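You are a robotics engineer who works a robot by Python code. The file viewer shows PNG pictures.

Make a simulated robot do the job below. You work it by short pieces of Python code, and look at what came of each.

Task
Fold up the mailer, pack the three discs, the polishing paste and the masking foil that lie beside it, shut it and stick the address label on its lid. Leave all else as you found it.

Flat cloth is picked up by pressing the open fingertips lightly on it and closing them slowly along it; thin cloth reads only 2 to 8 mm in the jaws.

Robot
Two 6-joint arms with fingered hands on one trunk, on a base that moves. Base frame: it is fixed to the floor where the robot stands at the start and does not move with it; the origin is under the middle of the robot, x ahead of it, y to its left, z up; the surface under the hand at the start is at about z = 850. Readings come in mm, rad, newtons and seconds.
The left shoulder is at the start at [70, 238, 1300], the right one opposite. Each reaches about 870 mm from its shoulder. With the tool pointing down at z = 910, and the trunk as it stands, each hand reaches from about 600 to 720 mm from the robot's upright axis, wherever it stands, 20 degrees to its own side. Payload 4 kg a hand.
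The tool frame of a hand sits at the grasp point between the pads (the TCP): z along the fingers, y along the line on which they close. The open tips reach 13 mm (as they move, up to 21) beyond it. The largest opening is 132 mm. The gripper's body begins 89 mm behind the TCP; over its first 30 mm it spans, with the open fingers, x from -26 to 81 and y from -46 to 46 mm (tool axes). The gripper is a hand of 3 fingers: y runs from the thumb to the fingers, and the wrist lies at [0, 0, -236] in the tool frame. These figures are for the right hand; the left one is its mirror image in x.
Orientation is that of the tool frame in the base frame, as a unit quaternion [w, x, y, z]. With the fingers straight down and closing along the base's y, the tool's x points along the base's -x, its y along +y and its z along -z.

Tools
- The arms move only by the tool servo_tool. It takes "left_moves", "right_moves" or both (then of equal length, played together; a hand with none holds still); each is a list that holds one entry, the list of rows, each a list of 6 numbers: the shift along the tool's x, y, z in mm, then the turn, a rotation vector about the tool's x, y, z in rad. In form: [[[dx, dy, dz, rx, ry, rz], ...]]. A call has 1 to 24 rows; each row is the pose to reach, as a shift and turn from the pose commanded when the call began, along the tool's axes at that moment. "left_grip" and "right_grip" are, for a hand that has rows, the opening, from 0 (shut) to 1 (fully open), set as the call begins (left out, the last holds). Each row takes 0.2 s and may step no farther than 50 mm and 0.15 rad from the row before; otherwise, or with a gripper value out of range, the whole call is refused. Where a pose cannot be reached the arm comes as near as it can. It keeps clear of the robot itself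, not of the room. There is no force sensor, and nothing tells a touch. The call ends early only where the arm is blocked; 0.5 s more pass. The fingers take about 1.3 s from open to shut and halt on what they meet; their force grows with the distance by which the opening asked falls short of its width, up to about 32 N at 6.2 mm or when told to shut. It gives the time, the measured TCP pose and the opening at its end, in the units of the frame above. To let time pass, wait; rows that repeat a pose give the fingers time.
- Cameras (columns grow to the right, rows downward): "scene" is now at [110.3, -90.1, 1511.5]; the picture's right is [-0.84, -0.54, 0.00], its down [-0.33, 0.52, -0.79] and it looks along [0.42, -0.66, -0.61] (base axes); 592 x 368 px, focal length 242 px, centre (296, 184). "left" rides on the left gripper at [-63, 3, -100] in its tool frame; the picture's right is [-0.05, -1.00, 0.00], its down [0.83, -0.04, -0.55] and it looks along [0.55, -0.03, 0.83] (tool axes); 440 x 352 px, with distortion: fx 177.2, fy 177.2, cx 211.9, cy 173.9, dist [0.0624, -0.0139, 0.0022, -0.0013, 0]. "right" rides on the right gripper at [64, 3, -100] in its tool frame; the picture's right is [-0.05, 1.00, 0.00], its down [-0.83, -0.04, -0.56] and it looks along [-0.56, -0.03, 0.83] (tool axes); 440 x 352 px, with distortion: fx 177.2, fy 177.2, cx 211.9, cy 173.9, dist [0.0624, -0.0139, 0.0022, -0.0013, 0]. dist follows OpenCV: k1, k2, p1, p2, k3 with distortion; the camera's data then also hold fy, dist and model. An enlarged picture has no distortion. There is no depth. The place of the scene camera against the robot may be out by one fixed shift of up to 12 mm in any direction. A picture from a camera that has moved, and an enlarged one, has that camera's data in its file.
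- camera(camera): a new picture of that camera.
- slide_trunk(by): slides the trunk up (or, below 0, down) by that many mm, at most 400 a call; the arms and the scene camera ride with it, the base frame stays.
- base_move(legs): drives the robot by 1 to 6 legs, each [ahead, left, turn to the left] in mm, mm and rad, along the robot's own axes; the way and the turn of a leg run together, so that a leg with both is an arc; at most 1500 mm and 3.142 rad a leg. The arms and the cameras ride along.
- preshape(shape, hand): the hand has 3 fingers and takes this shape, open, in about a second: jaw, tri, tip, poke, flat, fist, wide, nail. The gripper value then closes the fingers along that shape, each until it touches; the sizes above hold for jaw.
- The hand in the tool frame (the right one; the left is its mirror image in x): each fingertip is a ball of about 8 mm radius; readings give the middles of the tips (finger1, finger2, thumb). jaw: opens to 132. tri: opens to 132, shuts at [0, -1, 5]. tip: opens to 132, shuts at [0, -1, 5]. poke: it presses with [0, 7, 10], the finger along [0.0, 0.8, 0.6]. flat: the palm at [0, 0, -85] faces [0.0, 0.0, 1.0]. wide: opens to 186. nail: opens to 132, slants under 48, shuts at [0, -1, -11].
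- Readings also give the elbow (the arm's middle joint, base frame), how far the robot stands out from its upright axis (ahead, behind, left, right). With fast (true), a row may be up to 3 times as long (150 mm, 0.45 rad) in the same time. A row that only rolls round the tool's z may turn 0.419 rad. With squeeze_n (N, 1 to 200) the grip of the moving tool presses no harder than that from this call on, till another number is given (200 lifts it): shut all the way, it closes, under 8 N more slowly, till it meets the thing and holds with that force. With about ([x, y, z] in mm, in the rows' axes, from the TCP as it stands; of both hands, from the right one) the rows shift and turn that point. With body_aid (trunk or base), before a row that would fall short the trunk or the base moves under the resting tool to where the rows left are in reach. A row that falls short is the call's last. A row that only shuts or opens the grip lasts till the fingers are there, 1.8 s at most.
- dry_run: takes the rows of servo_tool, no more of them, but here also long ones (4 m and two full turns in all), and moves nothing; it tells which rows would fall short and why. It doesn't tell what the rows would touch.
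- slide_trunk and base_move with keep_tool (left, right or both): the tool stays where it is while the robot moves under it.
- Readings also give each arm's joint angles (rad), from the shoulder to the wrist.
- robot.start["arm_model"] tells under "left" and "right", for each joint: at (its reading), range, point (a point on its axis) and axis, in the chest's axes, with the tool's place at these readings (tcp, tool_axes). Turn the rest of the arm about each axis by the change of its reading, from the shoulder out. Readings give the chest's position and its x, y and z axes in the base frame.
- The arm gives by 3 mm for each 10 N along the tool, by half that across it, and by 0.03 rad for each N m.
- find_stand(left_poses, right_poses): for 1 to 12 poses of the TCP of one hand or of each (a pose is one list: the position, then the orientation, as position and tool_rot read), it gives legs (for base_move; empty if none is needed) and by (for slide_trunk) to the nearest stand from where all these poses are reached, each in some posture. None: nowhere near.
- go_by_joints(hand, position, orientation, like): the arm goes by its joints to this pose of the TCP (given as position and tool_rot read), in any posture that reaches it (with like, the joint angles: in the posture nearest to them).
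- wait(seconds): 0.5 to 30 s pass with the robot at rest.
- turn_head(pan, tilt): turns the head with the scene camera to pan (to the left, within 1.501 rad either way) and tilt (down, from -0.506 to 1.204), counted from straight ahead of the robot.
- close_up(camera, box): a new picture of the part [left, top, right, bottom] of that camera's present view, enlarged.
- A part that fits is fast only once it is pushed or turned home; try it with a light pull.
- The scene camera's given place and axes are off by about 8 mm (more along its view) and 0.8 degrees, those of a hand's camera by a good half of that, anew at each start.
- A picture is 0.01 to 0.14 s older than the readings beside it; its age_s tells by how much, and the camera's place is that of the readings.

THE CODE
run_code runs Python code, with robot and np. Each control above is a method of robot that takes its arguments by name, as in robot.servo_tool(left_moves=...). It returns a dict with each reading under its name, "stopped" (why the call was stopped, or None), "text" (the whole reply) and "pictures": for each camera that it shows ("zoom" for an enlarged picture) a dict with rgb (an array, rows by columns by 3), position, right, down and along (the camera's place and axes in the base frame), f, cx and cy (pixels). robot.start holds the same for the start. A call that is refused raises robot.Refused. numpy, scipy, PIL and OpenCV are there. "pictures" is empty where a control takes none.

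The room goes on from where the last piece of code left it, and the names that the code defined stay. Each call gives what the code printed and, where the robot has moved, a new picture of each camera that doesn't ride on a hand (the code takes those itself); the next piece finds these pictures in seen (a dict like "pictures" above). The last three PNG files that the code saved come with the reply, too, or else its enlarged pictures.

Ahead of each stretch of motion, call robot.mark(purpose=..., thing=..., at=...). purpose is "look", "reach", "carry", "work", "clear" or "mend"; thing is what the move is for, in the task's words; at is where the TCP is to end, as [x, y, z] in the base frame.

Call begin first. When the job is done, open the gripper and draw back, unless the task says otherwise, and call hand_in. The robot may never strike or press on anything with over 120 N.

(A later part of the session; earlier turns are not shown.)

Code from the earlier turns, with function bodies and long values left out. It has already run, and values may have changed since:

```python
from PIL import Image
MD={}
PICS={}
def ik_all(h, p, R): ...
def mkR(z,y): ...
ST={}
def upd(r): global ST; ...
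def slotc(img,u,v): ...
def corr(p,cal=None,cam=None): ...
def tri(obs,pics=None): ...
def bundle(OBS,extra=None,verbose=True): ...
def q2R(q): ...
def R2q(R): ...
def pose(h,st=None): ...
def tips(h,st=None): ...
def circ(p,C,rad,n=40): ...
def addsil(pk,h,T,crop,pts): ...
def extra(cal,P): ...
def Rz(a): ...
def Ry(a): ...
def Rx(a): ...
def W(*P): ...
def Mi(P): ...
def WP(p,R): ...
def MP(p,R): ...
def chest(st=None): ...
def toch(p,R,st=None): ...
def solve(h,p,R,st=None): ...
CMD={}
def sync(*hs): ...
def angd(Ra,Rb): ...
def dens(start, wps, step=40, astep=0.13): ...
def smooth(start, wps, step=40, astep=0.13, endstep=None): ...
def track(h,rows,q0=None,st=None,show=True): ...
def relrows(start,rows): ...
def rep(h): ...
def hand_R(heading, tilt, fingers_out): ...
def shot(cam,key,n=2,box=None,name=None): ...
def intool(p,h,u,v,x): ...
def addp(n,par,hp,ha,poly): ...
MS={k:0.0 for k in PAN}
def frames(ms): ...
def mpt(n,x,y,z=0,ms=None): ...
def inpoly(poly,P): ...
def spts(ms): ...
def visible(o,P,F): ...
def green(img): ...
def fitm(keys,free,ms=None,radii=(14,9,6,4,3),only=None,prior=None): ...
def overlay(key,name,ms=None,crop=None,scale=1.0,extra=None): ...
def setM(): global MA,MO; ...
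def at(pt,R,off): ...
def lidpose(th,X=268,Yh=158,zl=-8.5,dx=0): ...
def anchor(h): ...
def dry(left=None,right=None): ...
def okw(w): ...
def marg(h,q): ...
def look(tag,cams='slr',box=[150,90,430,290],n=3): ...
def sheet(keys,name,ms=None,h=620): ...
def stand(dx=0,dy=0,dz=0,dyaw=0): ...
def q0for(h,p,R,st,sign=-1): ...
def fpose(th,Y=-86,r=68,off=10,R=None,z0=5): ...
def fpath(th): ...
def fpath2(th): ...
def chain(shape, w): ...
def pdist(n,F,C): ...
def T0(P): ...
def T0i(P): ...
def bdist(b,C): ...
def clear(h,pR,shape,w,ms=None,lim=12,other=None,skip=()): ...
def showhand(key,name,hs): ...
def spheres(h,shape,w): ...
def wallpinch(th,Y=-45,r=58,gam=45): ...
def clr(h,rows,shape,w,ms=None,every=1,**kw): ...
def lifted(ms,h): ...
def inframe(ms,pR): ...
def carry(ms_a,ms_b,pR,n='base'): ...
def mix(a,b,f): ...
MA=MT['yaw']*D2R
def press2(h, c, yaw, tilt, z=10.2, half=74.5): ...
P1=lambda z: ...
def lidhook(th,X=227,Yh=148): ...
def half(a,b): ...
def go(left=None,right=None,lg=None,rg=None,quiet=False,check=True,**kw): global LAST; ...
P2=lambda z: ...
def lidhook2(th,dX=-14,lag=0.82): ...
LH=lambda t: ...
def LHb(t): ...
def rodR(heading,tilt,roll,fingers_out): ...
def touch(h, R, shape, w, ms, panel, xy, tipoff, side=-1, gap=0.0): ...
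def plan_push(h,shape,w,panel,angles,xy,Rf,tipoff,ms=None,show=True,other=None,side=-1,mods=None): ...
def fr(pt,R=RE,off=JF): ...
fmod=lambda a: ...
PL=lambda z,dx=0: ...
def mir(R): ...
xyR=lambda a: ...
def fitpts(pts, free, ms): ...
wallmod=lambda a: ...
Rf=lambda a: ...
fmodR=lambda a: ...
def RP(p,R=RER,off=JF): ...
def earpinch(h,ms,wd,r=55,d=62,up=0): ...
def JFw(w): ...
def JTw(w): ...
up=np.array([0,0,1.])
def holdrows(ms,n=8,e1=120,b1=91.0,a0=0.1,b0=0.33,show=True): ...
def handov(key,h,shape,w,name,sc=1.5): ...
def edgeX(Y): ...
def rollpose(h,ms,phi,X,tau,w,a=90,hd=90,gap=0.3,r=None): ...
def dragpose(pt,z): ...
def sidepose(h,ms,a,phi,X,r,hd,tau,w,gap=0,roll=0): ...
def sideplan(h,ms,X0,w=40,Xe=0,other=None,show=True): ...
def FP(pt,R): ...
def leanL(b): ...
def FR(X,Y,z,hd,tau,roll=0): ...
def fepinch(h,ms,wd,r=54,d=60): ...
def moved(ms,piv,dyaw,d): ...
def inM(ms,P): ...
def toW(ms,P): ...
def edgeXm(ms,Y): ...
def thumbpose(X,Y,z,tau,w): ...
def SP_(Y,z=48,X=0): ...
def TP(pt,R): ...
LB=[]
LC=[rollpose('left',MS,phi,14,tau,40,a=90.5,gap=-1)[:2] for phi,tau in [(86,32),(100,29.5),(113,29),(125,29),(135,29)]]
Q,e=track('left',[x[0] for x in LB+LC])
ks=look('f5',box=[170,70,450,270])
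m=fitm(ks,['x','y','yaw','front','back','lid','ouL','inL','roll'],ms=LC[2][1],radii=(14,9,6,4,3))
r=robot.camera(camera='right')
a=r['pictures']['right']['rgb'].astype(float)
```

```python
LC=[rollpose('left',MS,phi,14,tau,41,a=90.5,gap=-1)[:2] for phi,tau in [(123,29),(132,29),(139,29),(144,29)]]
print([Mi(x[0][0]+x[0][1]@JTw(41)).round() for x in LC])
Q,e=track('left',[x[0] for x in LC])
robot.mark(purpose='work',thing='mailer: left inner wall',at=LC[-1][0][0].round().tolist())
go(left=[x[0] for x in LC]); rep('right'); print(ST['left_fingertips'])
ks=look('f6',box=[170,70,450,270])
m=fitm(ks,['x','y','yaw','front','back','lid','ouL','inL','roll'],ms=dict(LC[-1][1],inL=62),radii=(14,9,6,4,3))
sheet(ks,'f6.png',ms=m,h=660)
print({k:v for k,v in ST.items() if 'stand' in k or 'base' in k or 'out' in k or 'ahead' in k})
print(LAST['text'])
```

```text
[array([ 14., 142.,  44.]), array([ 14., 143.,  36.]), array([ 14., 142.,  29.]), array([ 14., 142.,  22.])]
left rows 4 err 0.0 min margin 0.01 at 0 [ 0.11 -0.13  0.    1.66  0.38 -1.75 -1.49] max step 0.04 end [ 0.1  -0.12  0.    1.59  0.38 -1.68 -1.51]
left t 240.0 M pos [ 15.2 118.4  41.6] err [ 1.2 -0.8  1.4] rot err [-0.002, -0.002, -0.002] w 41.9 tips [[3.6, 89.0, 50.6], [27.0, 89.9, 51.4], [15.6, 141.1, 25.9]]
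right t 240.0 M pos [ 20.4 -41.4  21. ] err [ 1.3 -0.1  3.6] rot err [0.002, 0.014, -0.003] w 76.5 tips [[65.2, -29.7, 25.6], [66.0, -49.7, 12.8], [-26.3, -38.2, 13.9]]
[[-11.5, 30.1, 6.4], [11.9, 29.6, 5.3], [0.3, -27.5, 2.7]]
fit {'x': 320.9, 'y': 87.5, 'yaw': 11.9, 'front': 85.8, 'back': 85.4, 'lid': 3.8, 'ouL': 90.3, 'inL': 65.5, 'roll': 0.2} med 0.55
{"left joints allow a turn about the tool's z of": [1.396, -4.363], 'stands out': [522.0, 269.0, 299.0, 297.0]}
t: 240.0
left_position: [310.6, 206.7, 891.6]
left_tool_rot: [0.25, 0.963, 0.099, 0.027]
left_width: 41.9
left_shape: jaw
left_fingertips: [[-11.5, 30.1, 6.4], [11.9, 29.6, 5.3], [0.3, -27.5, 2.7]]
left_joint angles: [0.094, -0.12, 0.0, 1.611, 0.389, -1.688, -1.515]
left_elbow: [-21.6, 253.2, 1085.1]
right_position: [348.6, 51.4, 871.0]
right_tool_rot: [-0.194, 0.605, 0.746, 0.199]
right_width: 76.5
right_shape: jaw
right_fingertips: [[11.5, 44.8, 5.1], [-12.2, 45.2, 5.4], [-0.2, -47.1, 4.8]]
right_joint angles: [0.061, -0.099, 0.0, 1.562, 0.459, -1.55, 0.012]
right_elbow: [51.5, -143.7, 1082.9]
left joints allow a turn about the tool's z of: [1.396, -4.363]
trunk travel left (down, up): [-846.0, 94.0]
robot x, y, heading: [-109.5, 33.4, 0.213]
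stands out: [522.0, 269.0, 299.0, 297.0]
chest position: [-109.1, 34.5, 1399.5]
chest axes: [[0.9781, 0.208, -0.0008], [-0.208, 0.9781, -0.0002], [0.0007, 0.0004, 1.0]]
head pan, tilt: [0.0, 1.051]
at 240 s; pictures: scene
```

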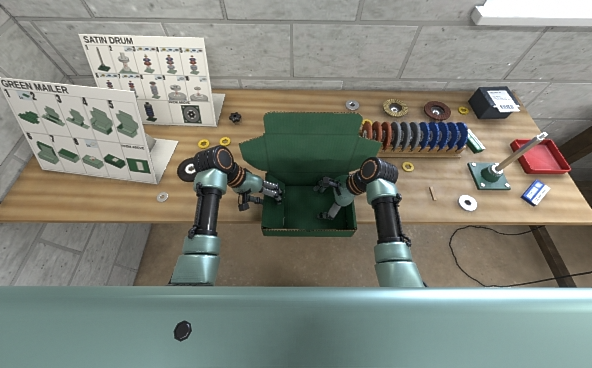

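View /workdir/runs/start0/f6.png

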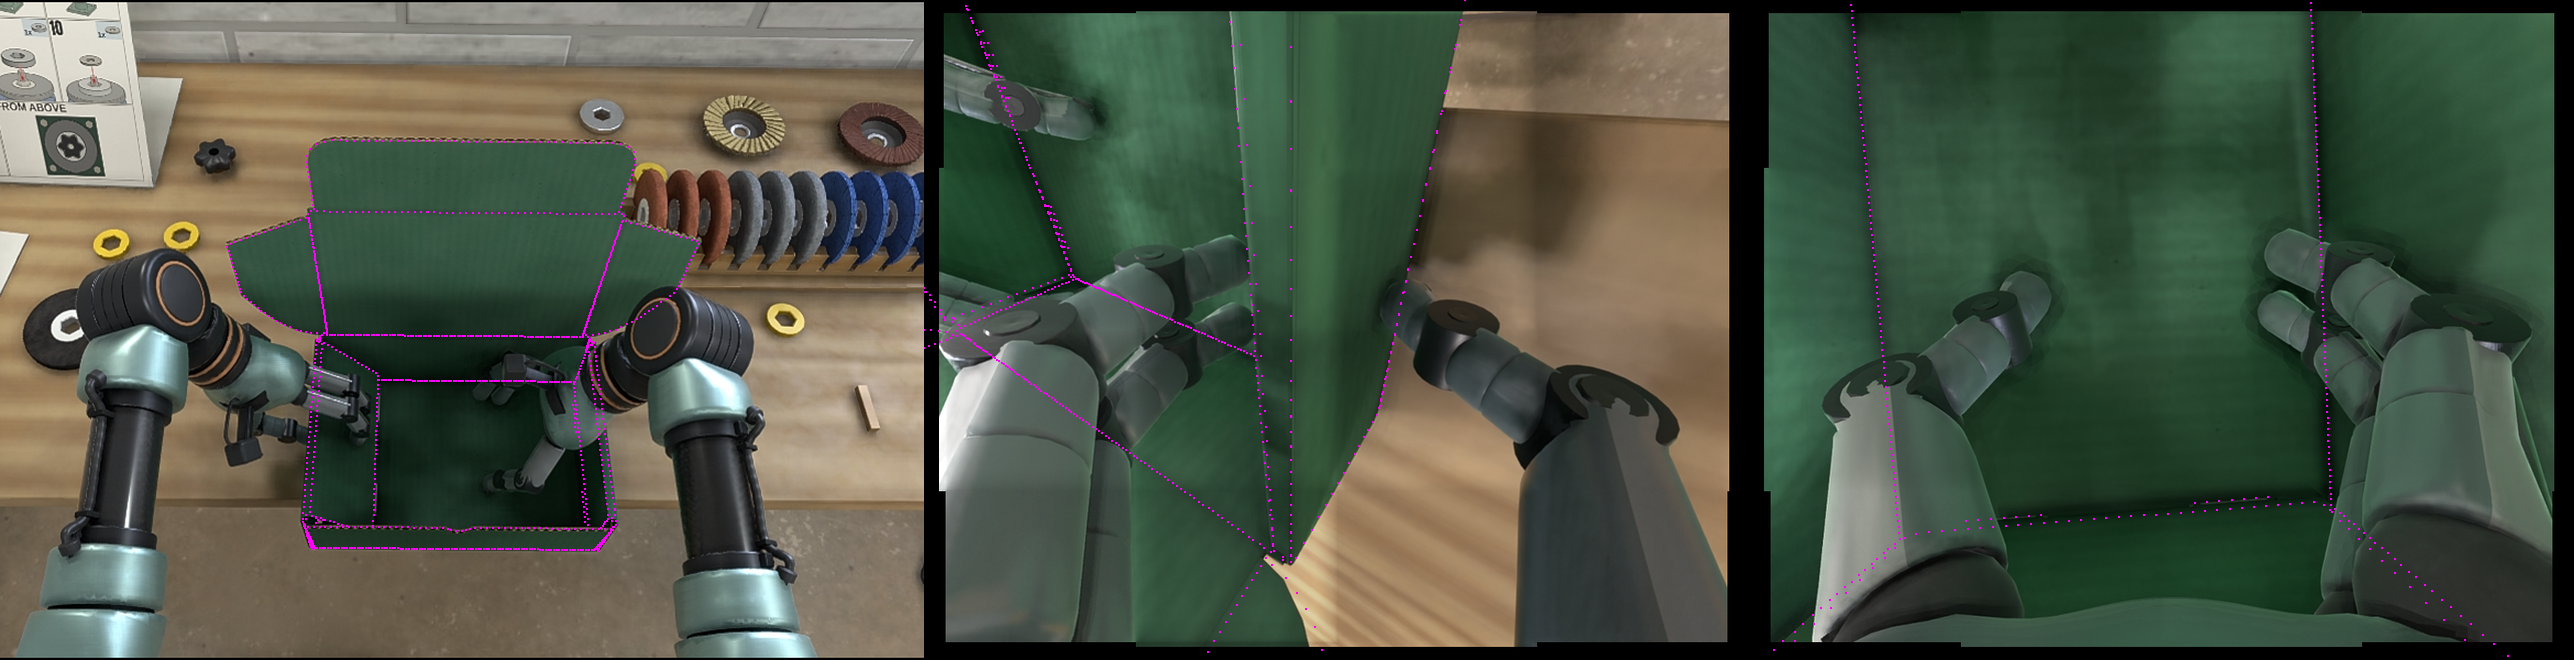

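View /workdir/runs/start0/plac.png

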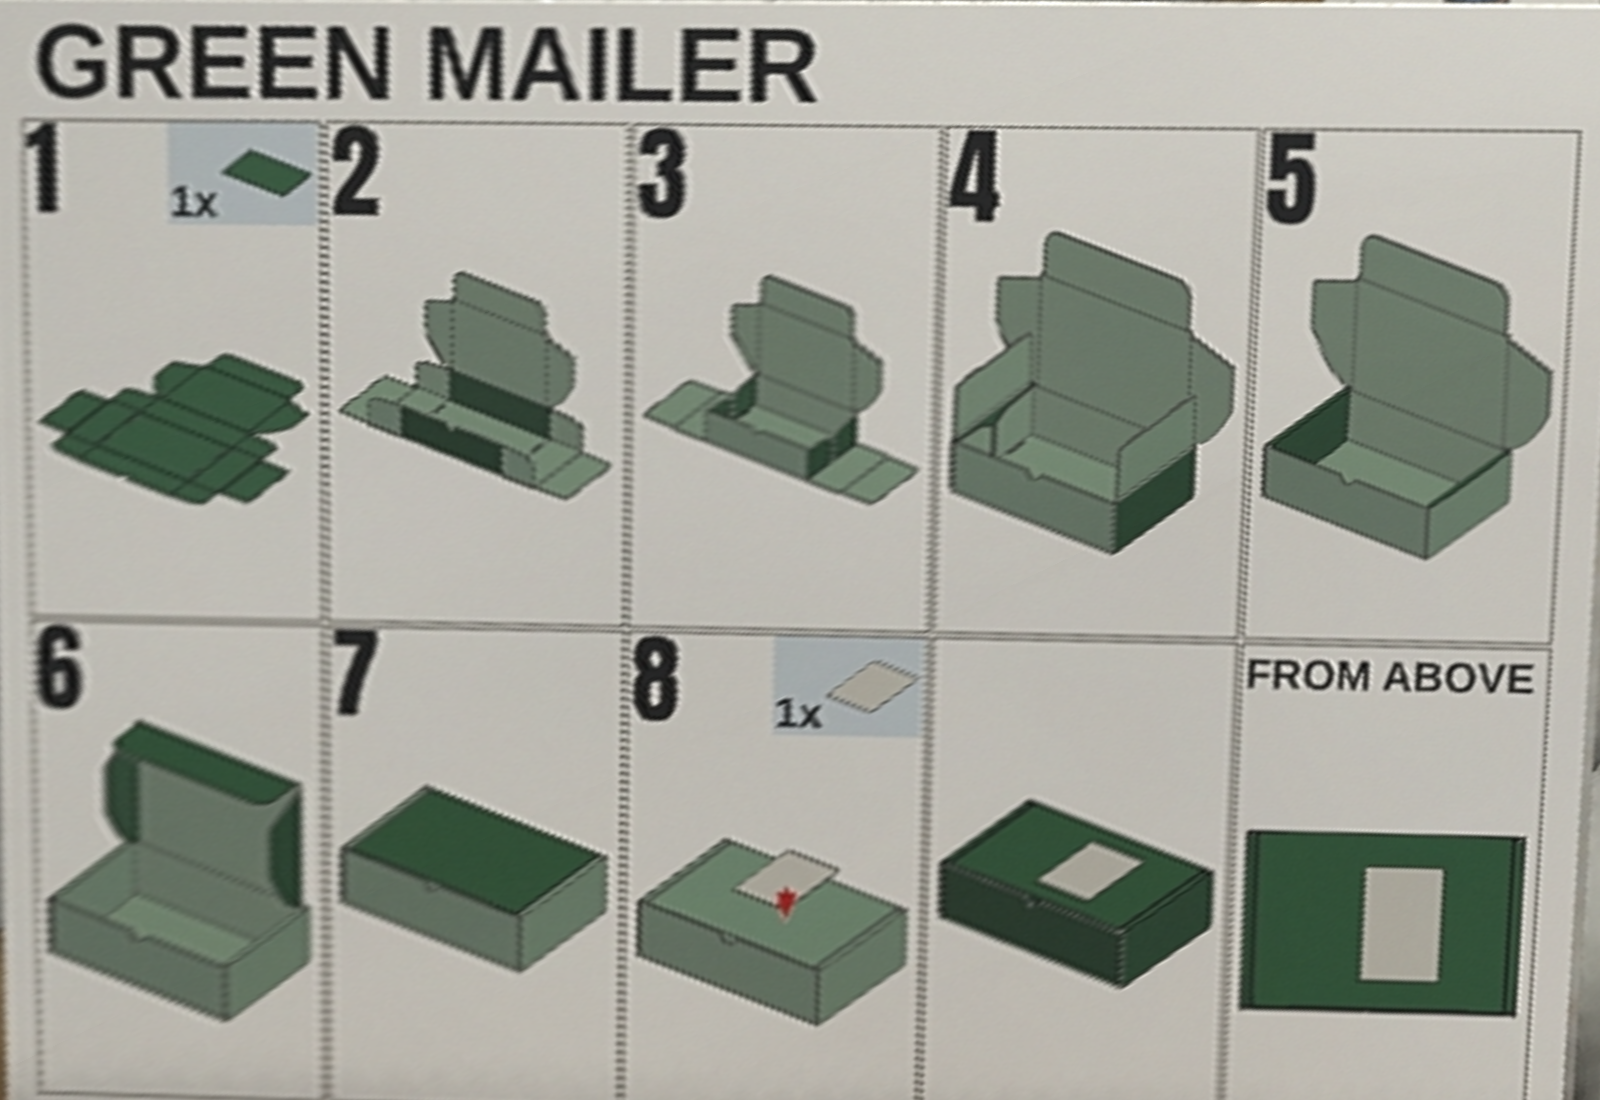

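```python
MS.update(m); MS.update(roll=0); setM(); ex=Rz(MA)@[1,0,0]; ey=Rz(MA)@[0,1,0]
pr,Rr=CMD['right']
pathR=smooth((pr,Rr),[(pr+up*14,Rr),(pr+up*55-ey*14-ex*6,Rr),(pr+up*110-ey*65-ex*20,Rr),(pr+up*130-ey*130-ex*34,Rr)],step=30)
clr('right',pathR,'jaw',76,lim=10,other=(CMD['left'],'jaw',40)); Q,e=track('right',pathR)
robot.mark(purpose='clear',thing='mailer',at=pathR[-1][0].round().tolist())
go(right=pathR)
t_before=tips('left').copy()
robot.mark(purpose='work',thing='mailer: left inner wall',at=CMD['left'][0].round().tolist())
r=upd(robot.base_move(legs=[[0,-70,0]],keep_tool='left')); print(r['stopped'], r['text'][-200:])
upd(robot.wait(seconds=0.5)); anchor('left'); anchor('right'); rep('left'); print(Mi(chest()[0]).round(),Mi(t_before).round(1))
ks=look('f7','sl',box=[130,70,410,270])
m=fitm(ks,['x','y','yaw','front','back','lid','ouL','inL'],radii=(14,9,6,4,3))
sheet(ks,'f7.png',ms=m,h=660)
```

```text
right rows 7 err 0.0 min margin 0.05 at 0 [ 0.06 -0.09  0.    1.65  0.47 -1.62  0.04] max step 0.14 end [-0.    0.45  0.    1.97  1.02 -1.71  0.31]
right t 242.5 M pos [ -15.2 -168.   147.6] err [0.5 2.9 0.2] rot err [-0.001, 0.005, -0.007] w 76.3 tips [[29.6, -156.5, 152.5], [30.5, -176.5, 139.8], [-62.2, -164.5, 141.1]]
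None 21]
stands out: [487.0, 269.0, 319.0, 438.0]
chest position: [-92.0, -35.4, 1401.5]
chest axes: [[0.9781, 0.208, -0.0017], [-0.208, 0.9781, 0.0001], [0.0017, 0.0002, 1.0]]
head pan, tilt: [0.0, 1.051]
left t 245.2 M pos [ 14.  118.   40.6] err [0. 0. 0.] rot err [0.0, 0.0, 0.0] w 39.2 tips [[1.4, 89.7, 49.3], [25.4, 90.1, 49.3], [13.8, 140.0, 23.6]]
[-429.  -35.  552.] [[  2.7  90.4  50.1]
 [ 26.5  89.9  49.1]
 [ 15.7 138.9  23.5]]
fit {'x': 320.6, 'y': 84.1, 'yaw': 11.9, 'front': 88.1, 'back': 84.6, 'lid': 4.6, 'ouL': 89.3, 'inL': 67.7} med 0.57
at 245 s; pictures: scene, f7.png
```

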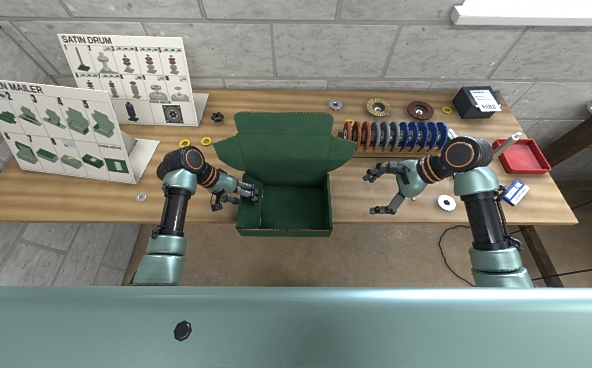

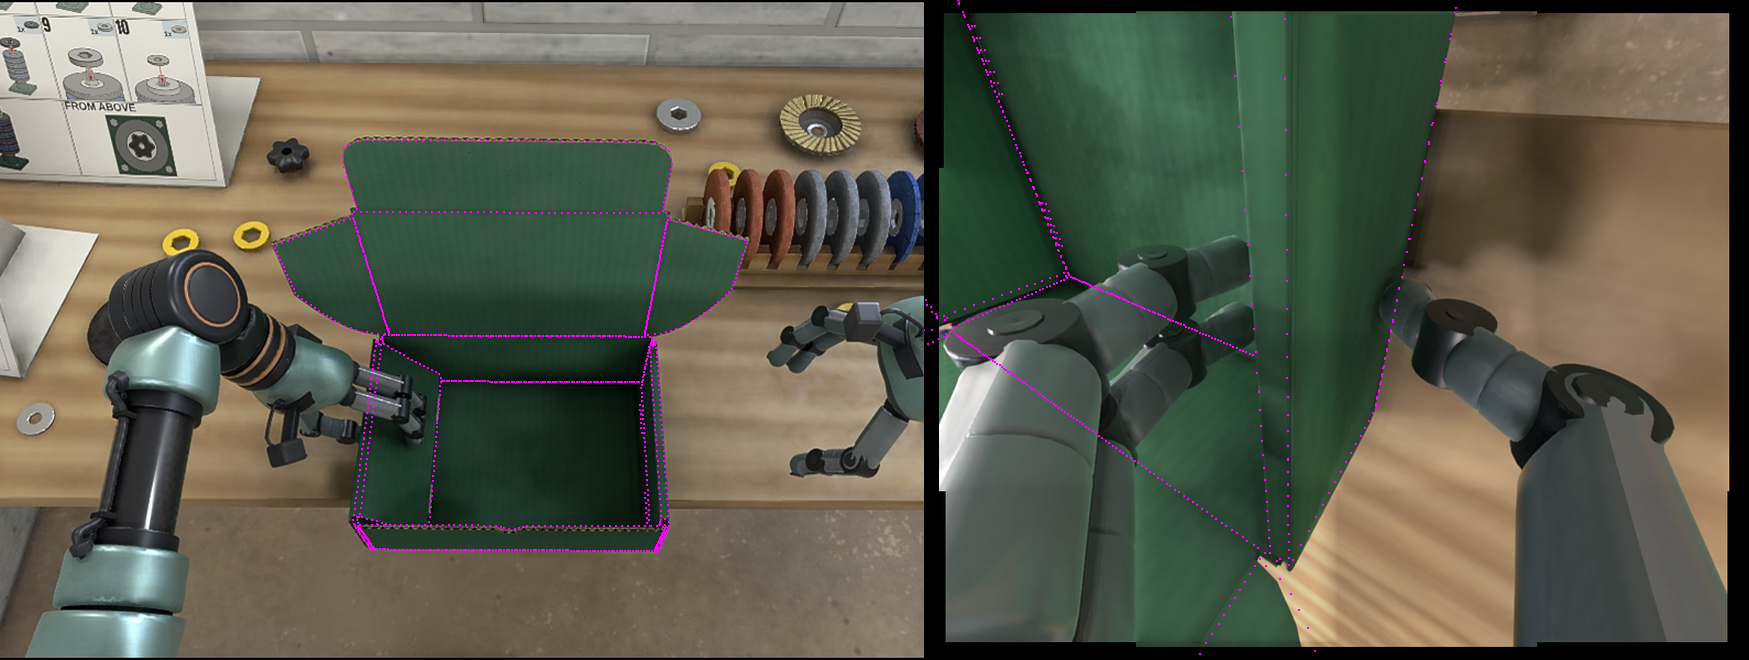

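```python
MS.update(x=320.6,y=85.2,yaw=11.9); setM(); ex=Rz(MA)@[1,0,0]; ey=Rz(MA)@[0,1,0]
t0_=Mi(tips('left')); yT=t0_[2,1]; print(t0_.round(1))
def thumbL(X,Y,z,tau,w):
    R=Rz(MA)@hand_R(-90,tau,False); return (W(X,Y,z)-R@JTw(w),R)
rows=[thumbL(14,yT,25,27,35),thumbL(14,yT,26,24,30),thumbL(14,yT,25,19,30),thumbL(14,yT,22,14,30),thumbL(14,yT,18,10,30),thumbL(14,yT,14.5,8,30),thumbL(14,yT,12.5,8,30)]
Q,e=track('left',rows)
robot.mark(purpose='work',thing='mailer: left inner wall',at=rows[-1][0].round().tolist())
go(left=rows,lg=30/132); print(ST['left_fingertips'])
shot('scene','Sz',6,box=[200,150,310,250]); a=PICS['Sz']['rgb'].astype(float); Image.fromarray((255*(a/255)**0.7).astype(np.uint8)).resize((1100,1000),Image.LANCZOS).save('z.png')
```

```text
[[  2.3  91.9  49.3]
 [ 26.3  92.3  49.3]
 [ 14.6 142.3  23.6]]
left rows 7 err 0.0 min margin -0.02 at 5 [ 0.09 -0.16  0.    1.62 -0.02 -1.72 -1.56] max step 0.15 end [ 0.09 -0.16  0.    1.61 -0.02 -1.71 -1.56]
left t 247.1 M pos [ 13.3 118.6  21. ] err [-0.7 -1.   1. ] rot err [-0.001, 0.003, -0.001] w 27.6 tips [[1.9, 96.6, 19.2], [25.9, 95.9, 19.0], [12.6, 138.9, 14.3]]
[[-11.4, 21.5, 4.9], [12.6, 22.2, 5.1], [-0.7, -21.0, 3.8]]
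at 247 s; pictures: scene, z.png
```

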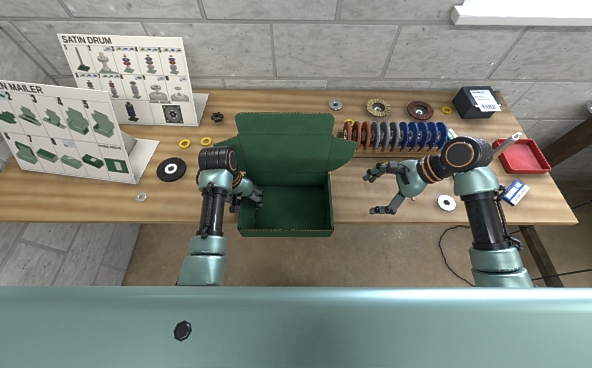

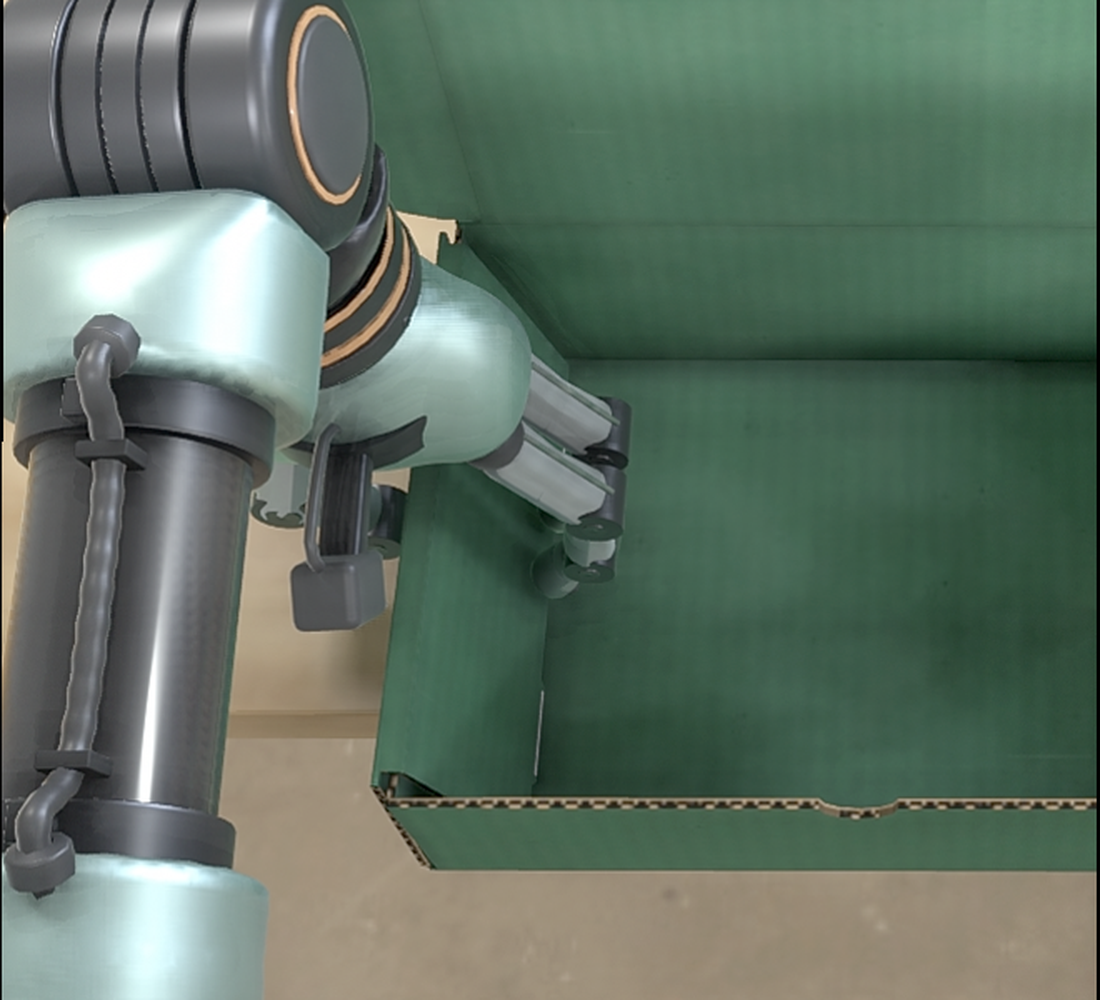

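```python
pl,Rl=CMD['left']
rows=[(pl+ey*s-up*d,Rl) for s,d in ((1.5,0.5),(4,1),(7,1.5),(9,1.5),(10,1.5),(10,1.5),(10,1.5))]
go(left=rows,lg=0,squeeze_n=200); print(ST['left_fingertips'])
shot('scene','Sz',6,box=[200,150,310,250]); a=PICS['Sz']['rgb'].astype(float); Image.fromarray((255*(a/255)**0.7).astype(np.uint8)).resize((1100,1000),Image.LANCZOS).save('z.png')
```

```text
left t 249.4 M pos [ 13.9 129.1  18.2] err [-0.1 -0.5 -0.3] rot err [-0.001, 0.003, -0.001] w 14.4 tips [[2.3, 117.6, 16.4], [25.9, 116.9, 16.4], [14.3, 137.7, 15.8]]
[[-11.6, 11.1, 3.4], [12.0, 11.8, 3.5], [0.4, -8.9, 1.2]]
at 249 s; pictures: scene, z.png
```

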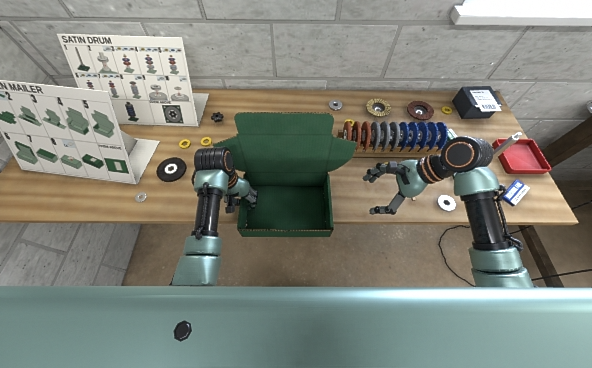

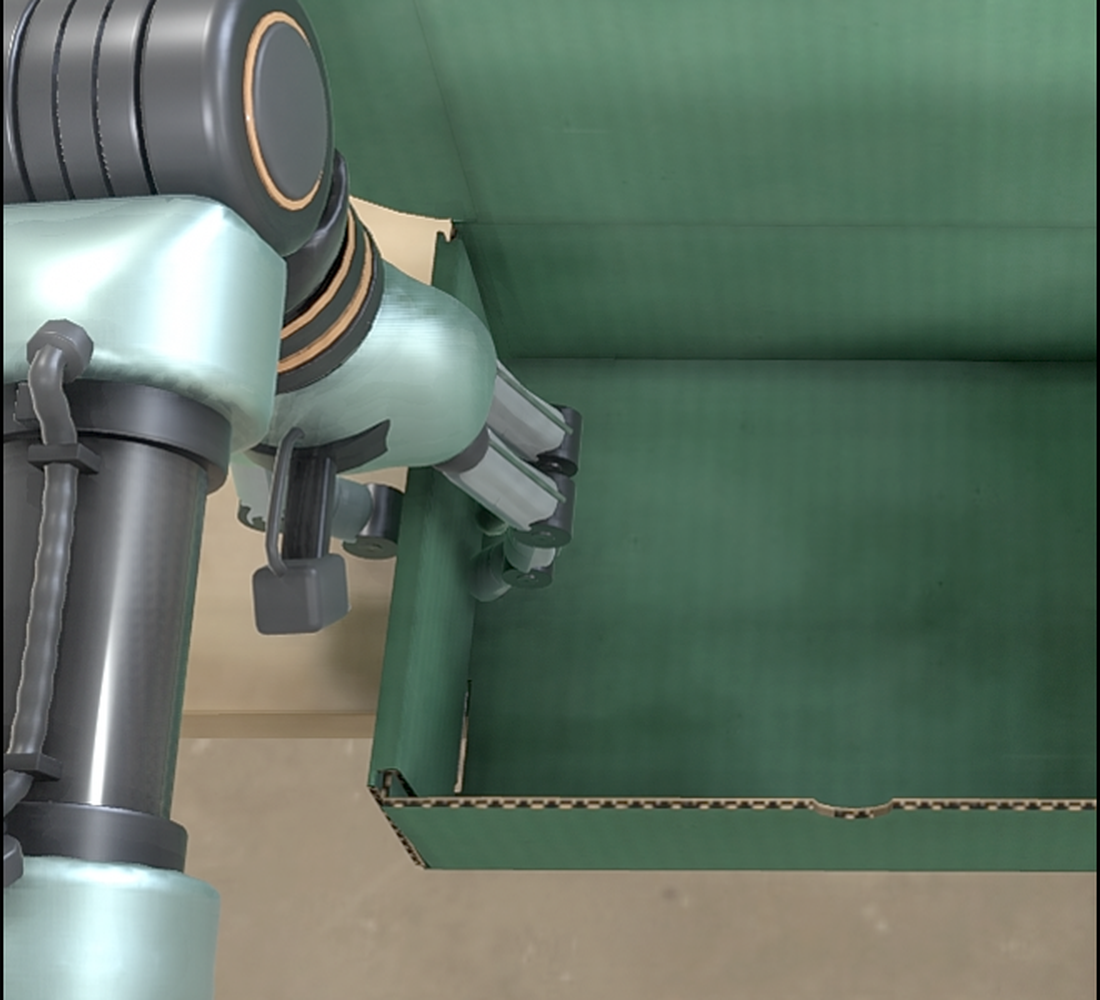

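```python
MS.update(riL=90,inL=90,ouL=90,feL=90,reL=90,y=MS['y']+3); setM()
M2=moved(MS,(0,0),0.3,(70,26))
pl,Rl=CMD['left']; start=(pl+up*0.6,Rl)
rows=[carry(MS,mix(MS,M2,f),start) for f in (0.04,0.15,0.32,0.52,0.72,0.88,0.97,1)]
Q,e=track('left',rows)
robot.mark(purpose='carry',thing='mailer',at=rows[-1][0].round().tolist())
go(left=rows)
ks=look('g0','sl',box=[130,60,410,260])
m=fitm(ks,['x','y','yaw','front','back','lid','duL','duR','tuck'],ms=M2,radii=(14,9,6,4,3))
sheet(ks,'g0.png',ms=m,h=660)
MS.update(m); setM(); ex=Rz(MA)@[1,0,0]; ey=Rz(MA)@[0,1,0]; print([(Y,round(edgeXm(MS,Y),1)) for Y in (-133,133)],Mi(chest()[0]).round())
shot('scene','Sall',3); Image.fromarray(PICS['Sall']['rgb']).save('all.png')
```

```text
left rows 8 err 0.0 min margin 0.01 at 0 [ 0.11 -0.13  0.    1.6   0.01 -1.71 -1.56] max step 0.06 end [ 0.32 -0.04  0.    1.33  0.1  -1.65 -1.55]
left t 251.4 M pos [ 83.3 153.8  19.2] err [0.6 1.1 0.1] rot err [0.001, 0.002, -0.006] w 13.9 tips [[71.7, 142.4, 17.4], [95.3, 141.6, 17.3], [83.7, 162.5, 16.8]]
fit {'x': 379.2, 'y': 124.5, 'yaw': 10.4, 'front': 88.2, 'back': 83.6, 'lid': 4.6, 'duL': 8.7, 'duR': 3.2, 'tuck': 3.6} med 0.52
[(-133, np.float64(-100.6)), (133, np.float64(-107.7))] [-493.  -71.  550.]
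at 251 s; pictures: scene, g0.png, all.png
```

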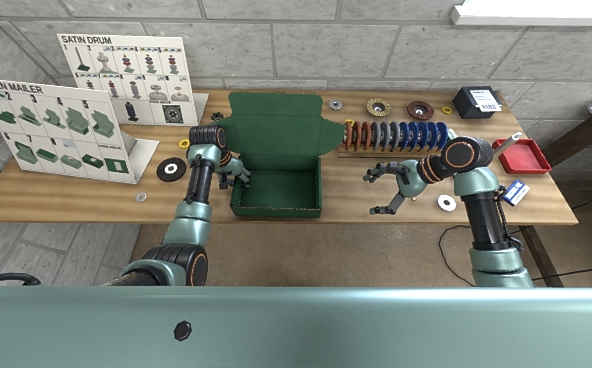

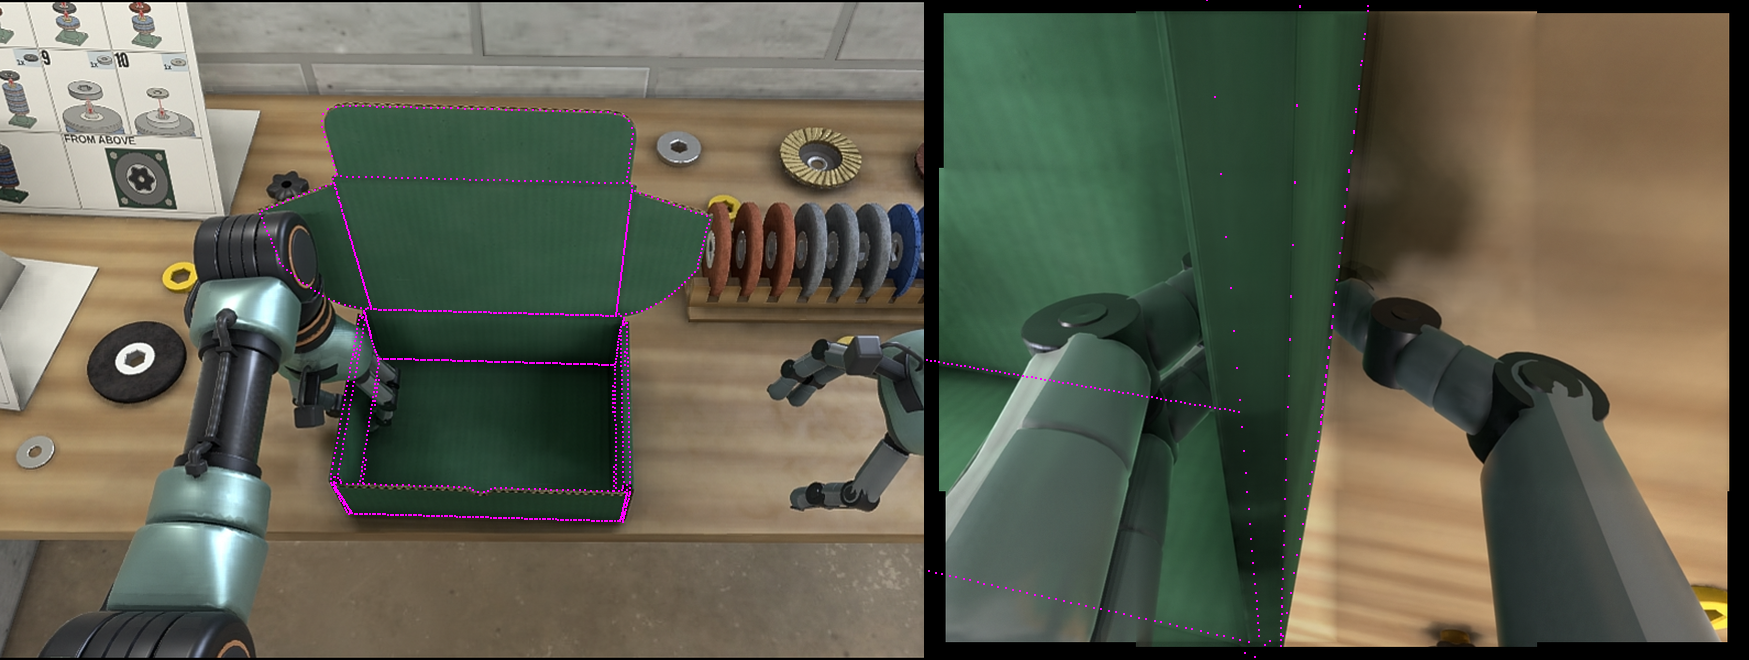

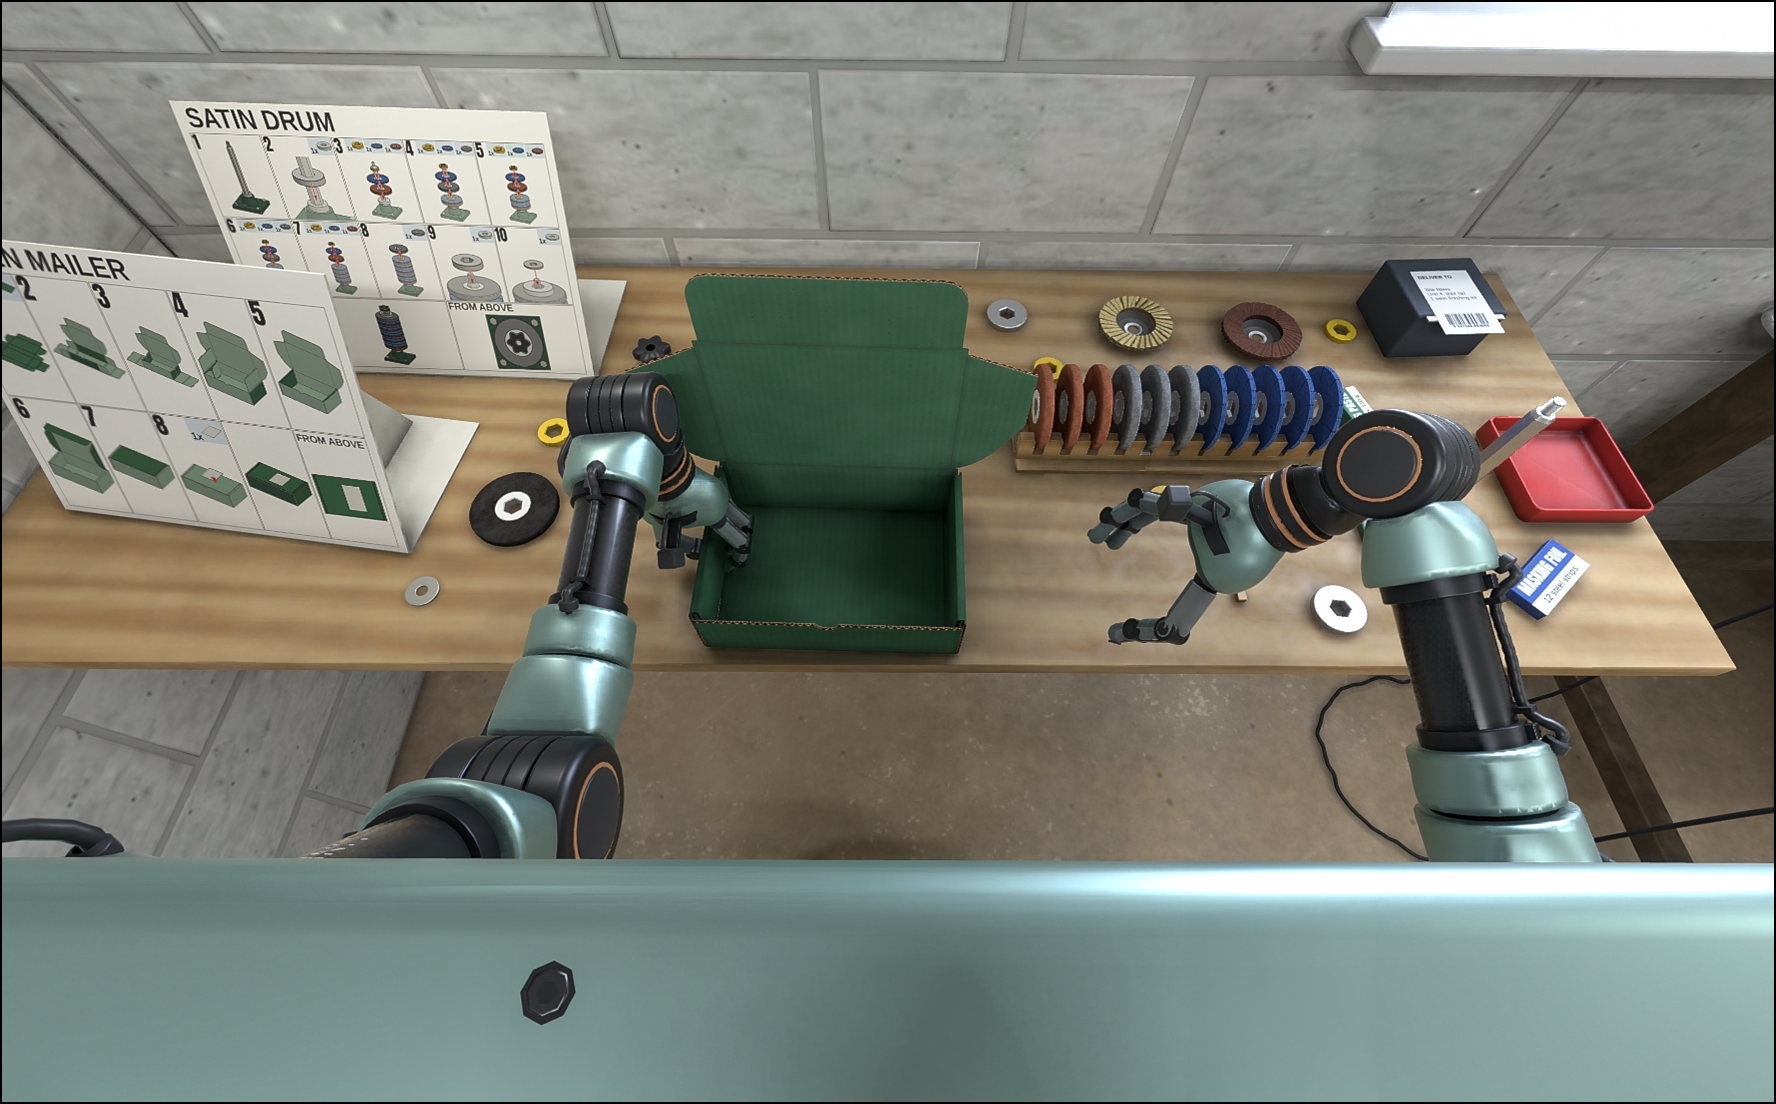

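```python
shot('scene','Sd',6,box=[355,78,530,150]); Image.fromarray(PICS['Sd']['rgb']).resize((2100,864),Image.LANCZOS).save('z.png')
shot('scene','Sf',6,box=[480,165,550,220]); Image.fromarray(PICS['Sf']['rgb']).resize((1050,825),Image.LANCZOS).save('z1.png')
print(list(PICS.keys()))
print(ST['chest position'], MD['right']['pt'][1], MD['left']['pt'][1]); print(robot.start['text'][:1500] if 'text' in robot.start else robot.start.keys())
```

```text
['L0', 'R0', 'S2', 'S3', 'L1', 'R1', 'Rpoke', 'Rnail', 'L2', 'R2', 'S4', 'S5', 'L5', 'R5', 'S6', 'L6', 'R6', 'S7', 'L7', 'R7', 'S8', 'L8', 'R8', 'S9', 'L9', 'R9', 'S10', 'L10', 'R10', 'S11', 'L11', 'R11', 'S12', 'R12', 'S13', 'R13', 'S14', 'L14', 'R14', 'S15', 'L15', 'S16', 'L16', 'R16', 'S17', 'L17', 'R17', 'S18', 'L18', 'R18', 'S19', 'L19', 'S20', 'R20', 'S21', 'L21', 'R21', 'S22', 'L22', 'S23', 'L23', 'S24', 'L24', 'S25', 'L25', 'S26', 'L26', 'S27', 'L27', 'R27', 'S28', 'L28', 'R28', 'S29', 'L29', 'S30', 'R30', 'L30', 'S31', 'L31', 'R31', 'S32', 'L32', 'R32', 'S33', 'L33', 'R33', 'Sc0', 'Lc0', 'Rc0', 'Sc1', 'Lc1', 'Rc1', 'Sc2', 'Lc2', 'Rc2', 'Sc3', 'Lc3', 'Rc3', 'Sc4', 'Lc4', 'Rc4', 'Sc5', 'Lc5', 'Rc5', 'Sc6', 'Lc6', 'Rc6', 'Sc7', 'Lc7', 'Sc8', 'Lc8', 'Rc8', 'Sc9', 'Lc9', 'Rc9', 'Sz', 'Sd0', 'Ld0', 'Rd0', 'Sd1', 'Ld1', 'Rd1', 'Sd2', 'Ld2', 'Rd2', 'Sd3', 'Ld3', 'Rd3', 'Sd4', 'Ld4', 'Rd4', 'Sd5', 'Ld5', 'Rd5', 'Sd6', 'Ld6', 'Rd6', 'Sd7', 'Ld7', 'Rd7', 'Sd8', 'Ld8', 'Rd8', 'Sd9', 'Ld9', 'Rd9', 'Se0', 'Le0', 'Re0', 'Se1', 'Le1', 'Re1', 'Se2', 'Le2', 'Re2', 'Se3', 'Le3', 'Re3', 'Se4', 'Le4', 'Re4', 'Se5', 'Le5', 'Re5', 'Rz', 'Lz', 'Se6', 'Le6', 'Re6', 'Se7', 'Le7', 'Re7', 'Sf0', 'Lf0', 'Rf0', 'Sf1', 'Lf1', 'Rf1', 'Sf2', 'Lf2', 'Rf2', 'Sf3', 'Lf3', 'Rf3', 'Sf4', 'Lf4', 'Rf4', 'Sf5', 'Lf5', 'Rf5', 'Sf6', 'Lf6', 'Rf6', 'Sf7', 'Lf7',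 'Sg0', 'Lg0', 'Sall', 'Sd', 'Sf']
[-92.4, -34.6, 1400.5] [  66.5 -235.7    1. ] [ 66.5 239.7   0.3]
t: 0.0
left_position: [638.4, 92.5, 1015.9]
left_tool_rot: [0.0, 0.0, 1.0, 0.001]
left_width: 131.7
left_shape: jaw
left_fingertips: [[-12.5, 74.4, 4.7], [12.8, 74.8, 4.9], [0.4, -75.0, 4.1]]
left_joint angles: [0.97, -0.284, 0.0, 1.014, -0.175, -1.995, 1.735]
left_elbow: [340.5, 148.9, 1152.3]
right_position: [414.1, -489.9, 1129.7]
right_tool_rot: [-0.001, -0.001, 1.0, 0.0]
right_width: 131.8
right_shape: jaw
right_fingertips: [[12.5, 73.7, 4.4], [-12.1, 73.5, 5.0], [0.2, -74.6, 3.6]]
right_joint angles: [0.007, 1.829, 0.0, 1.864, -1.323, 1.503, 1.855]
right_elbow: [97.5, -549.5, 1382.4]
trunk travel left (down, up): [-746.0, 194.0]
robot x, y, heading: [-1.4, 3.8, -0.0]
stands out: [726.0, 235.0, 304.0, 619.0]
chest position: [4.4, -2.1, 1299.3]
chest axes: [[1.0, 0.0, -0.0027], [0.0, 1.0, 0.0015], [0.0027, -0.0015, 1.0]]
head pan, tilt: [-1.002, 0.66]
at 251 s; pictures: z1.png
```

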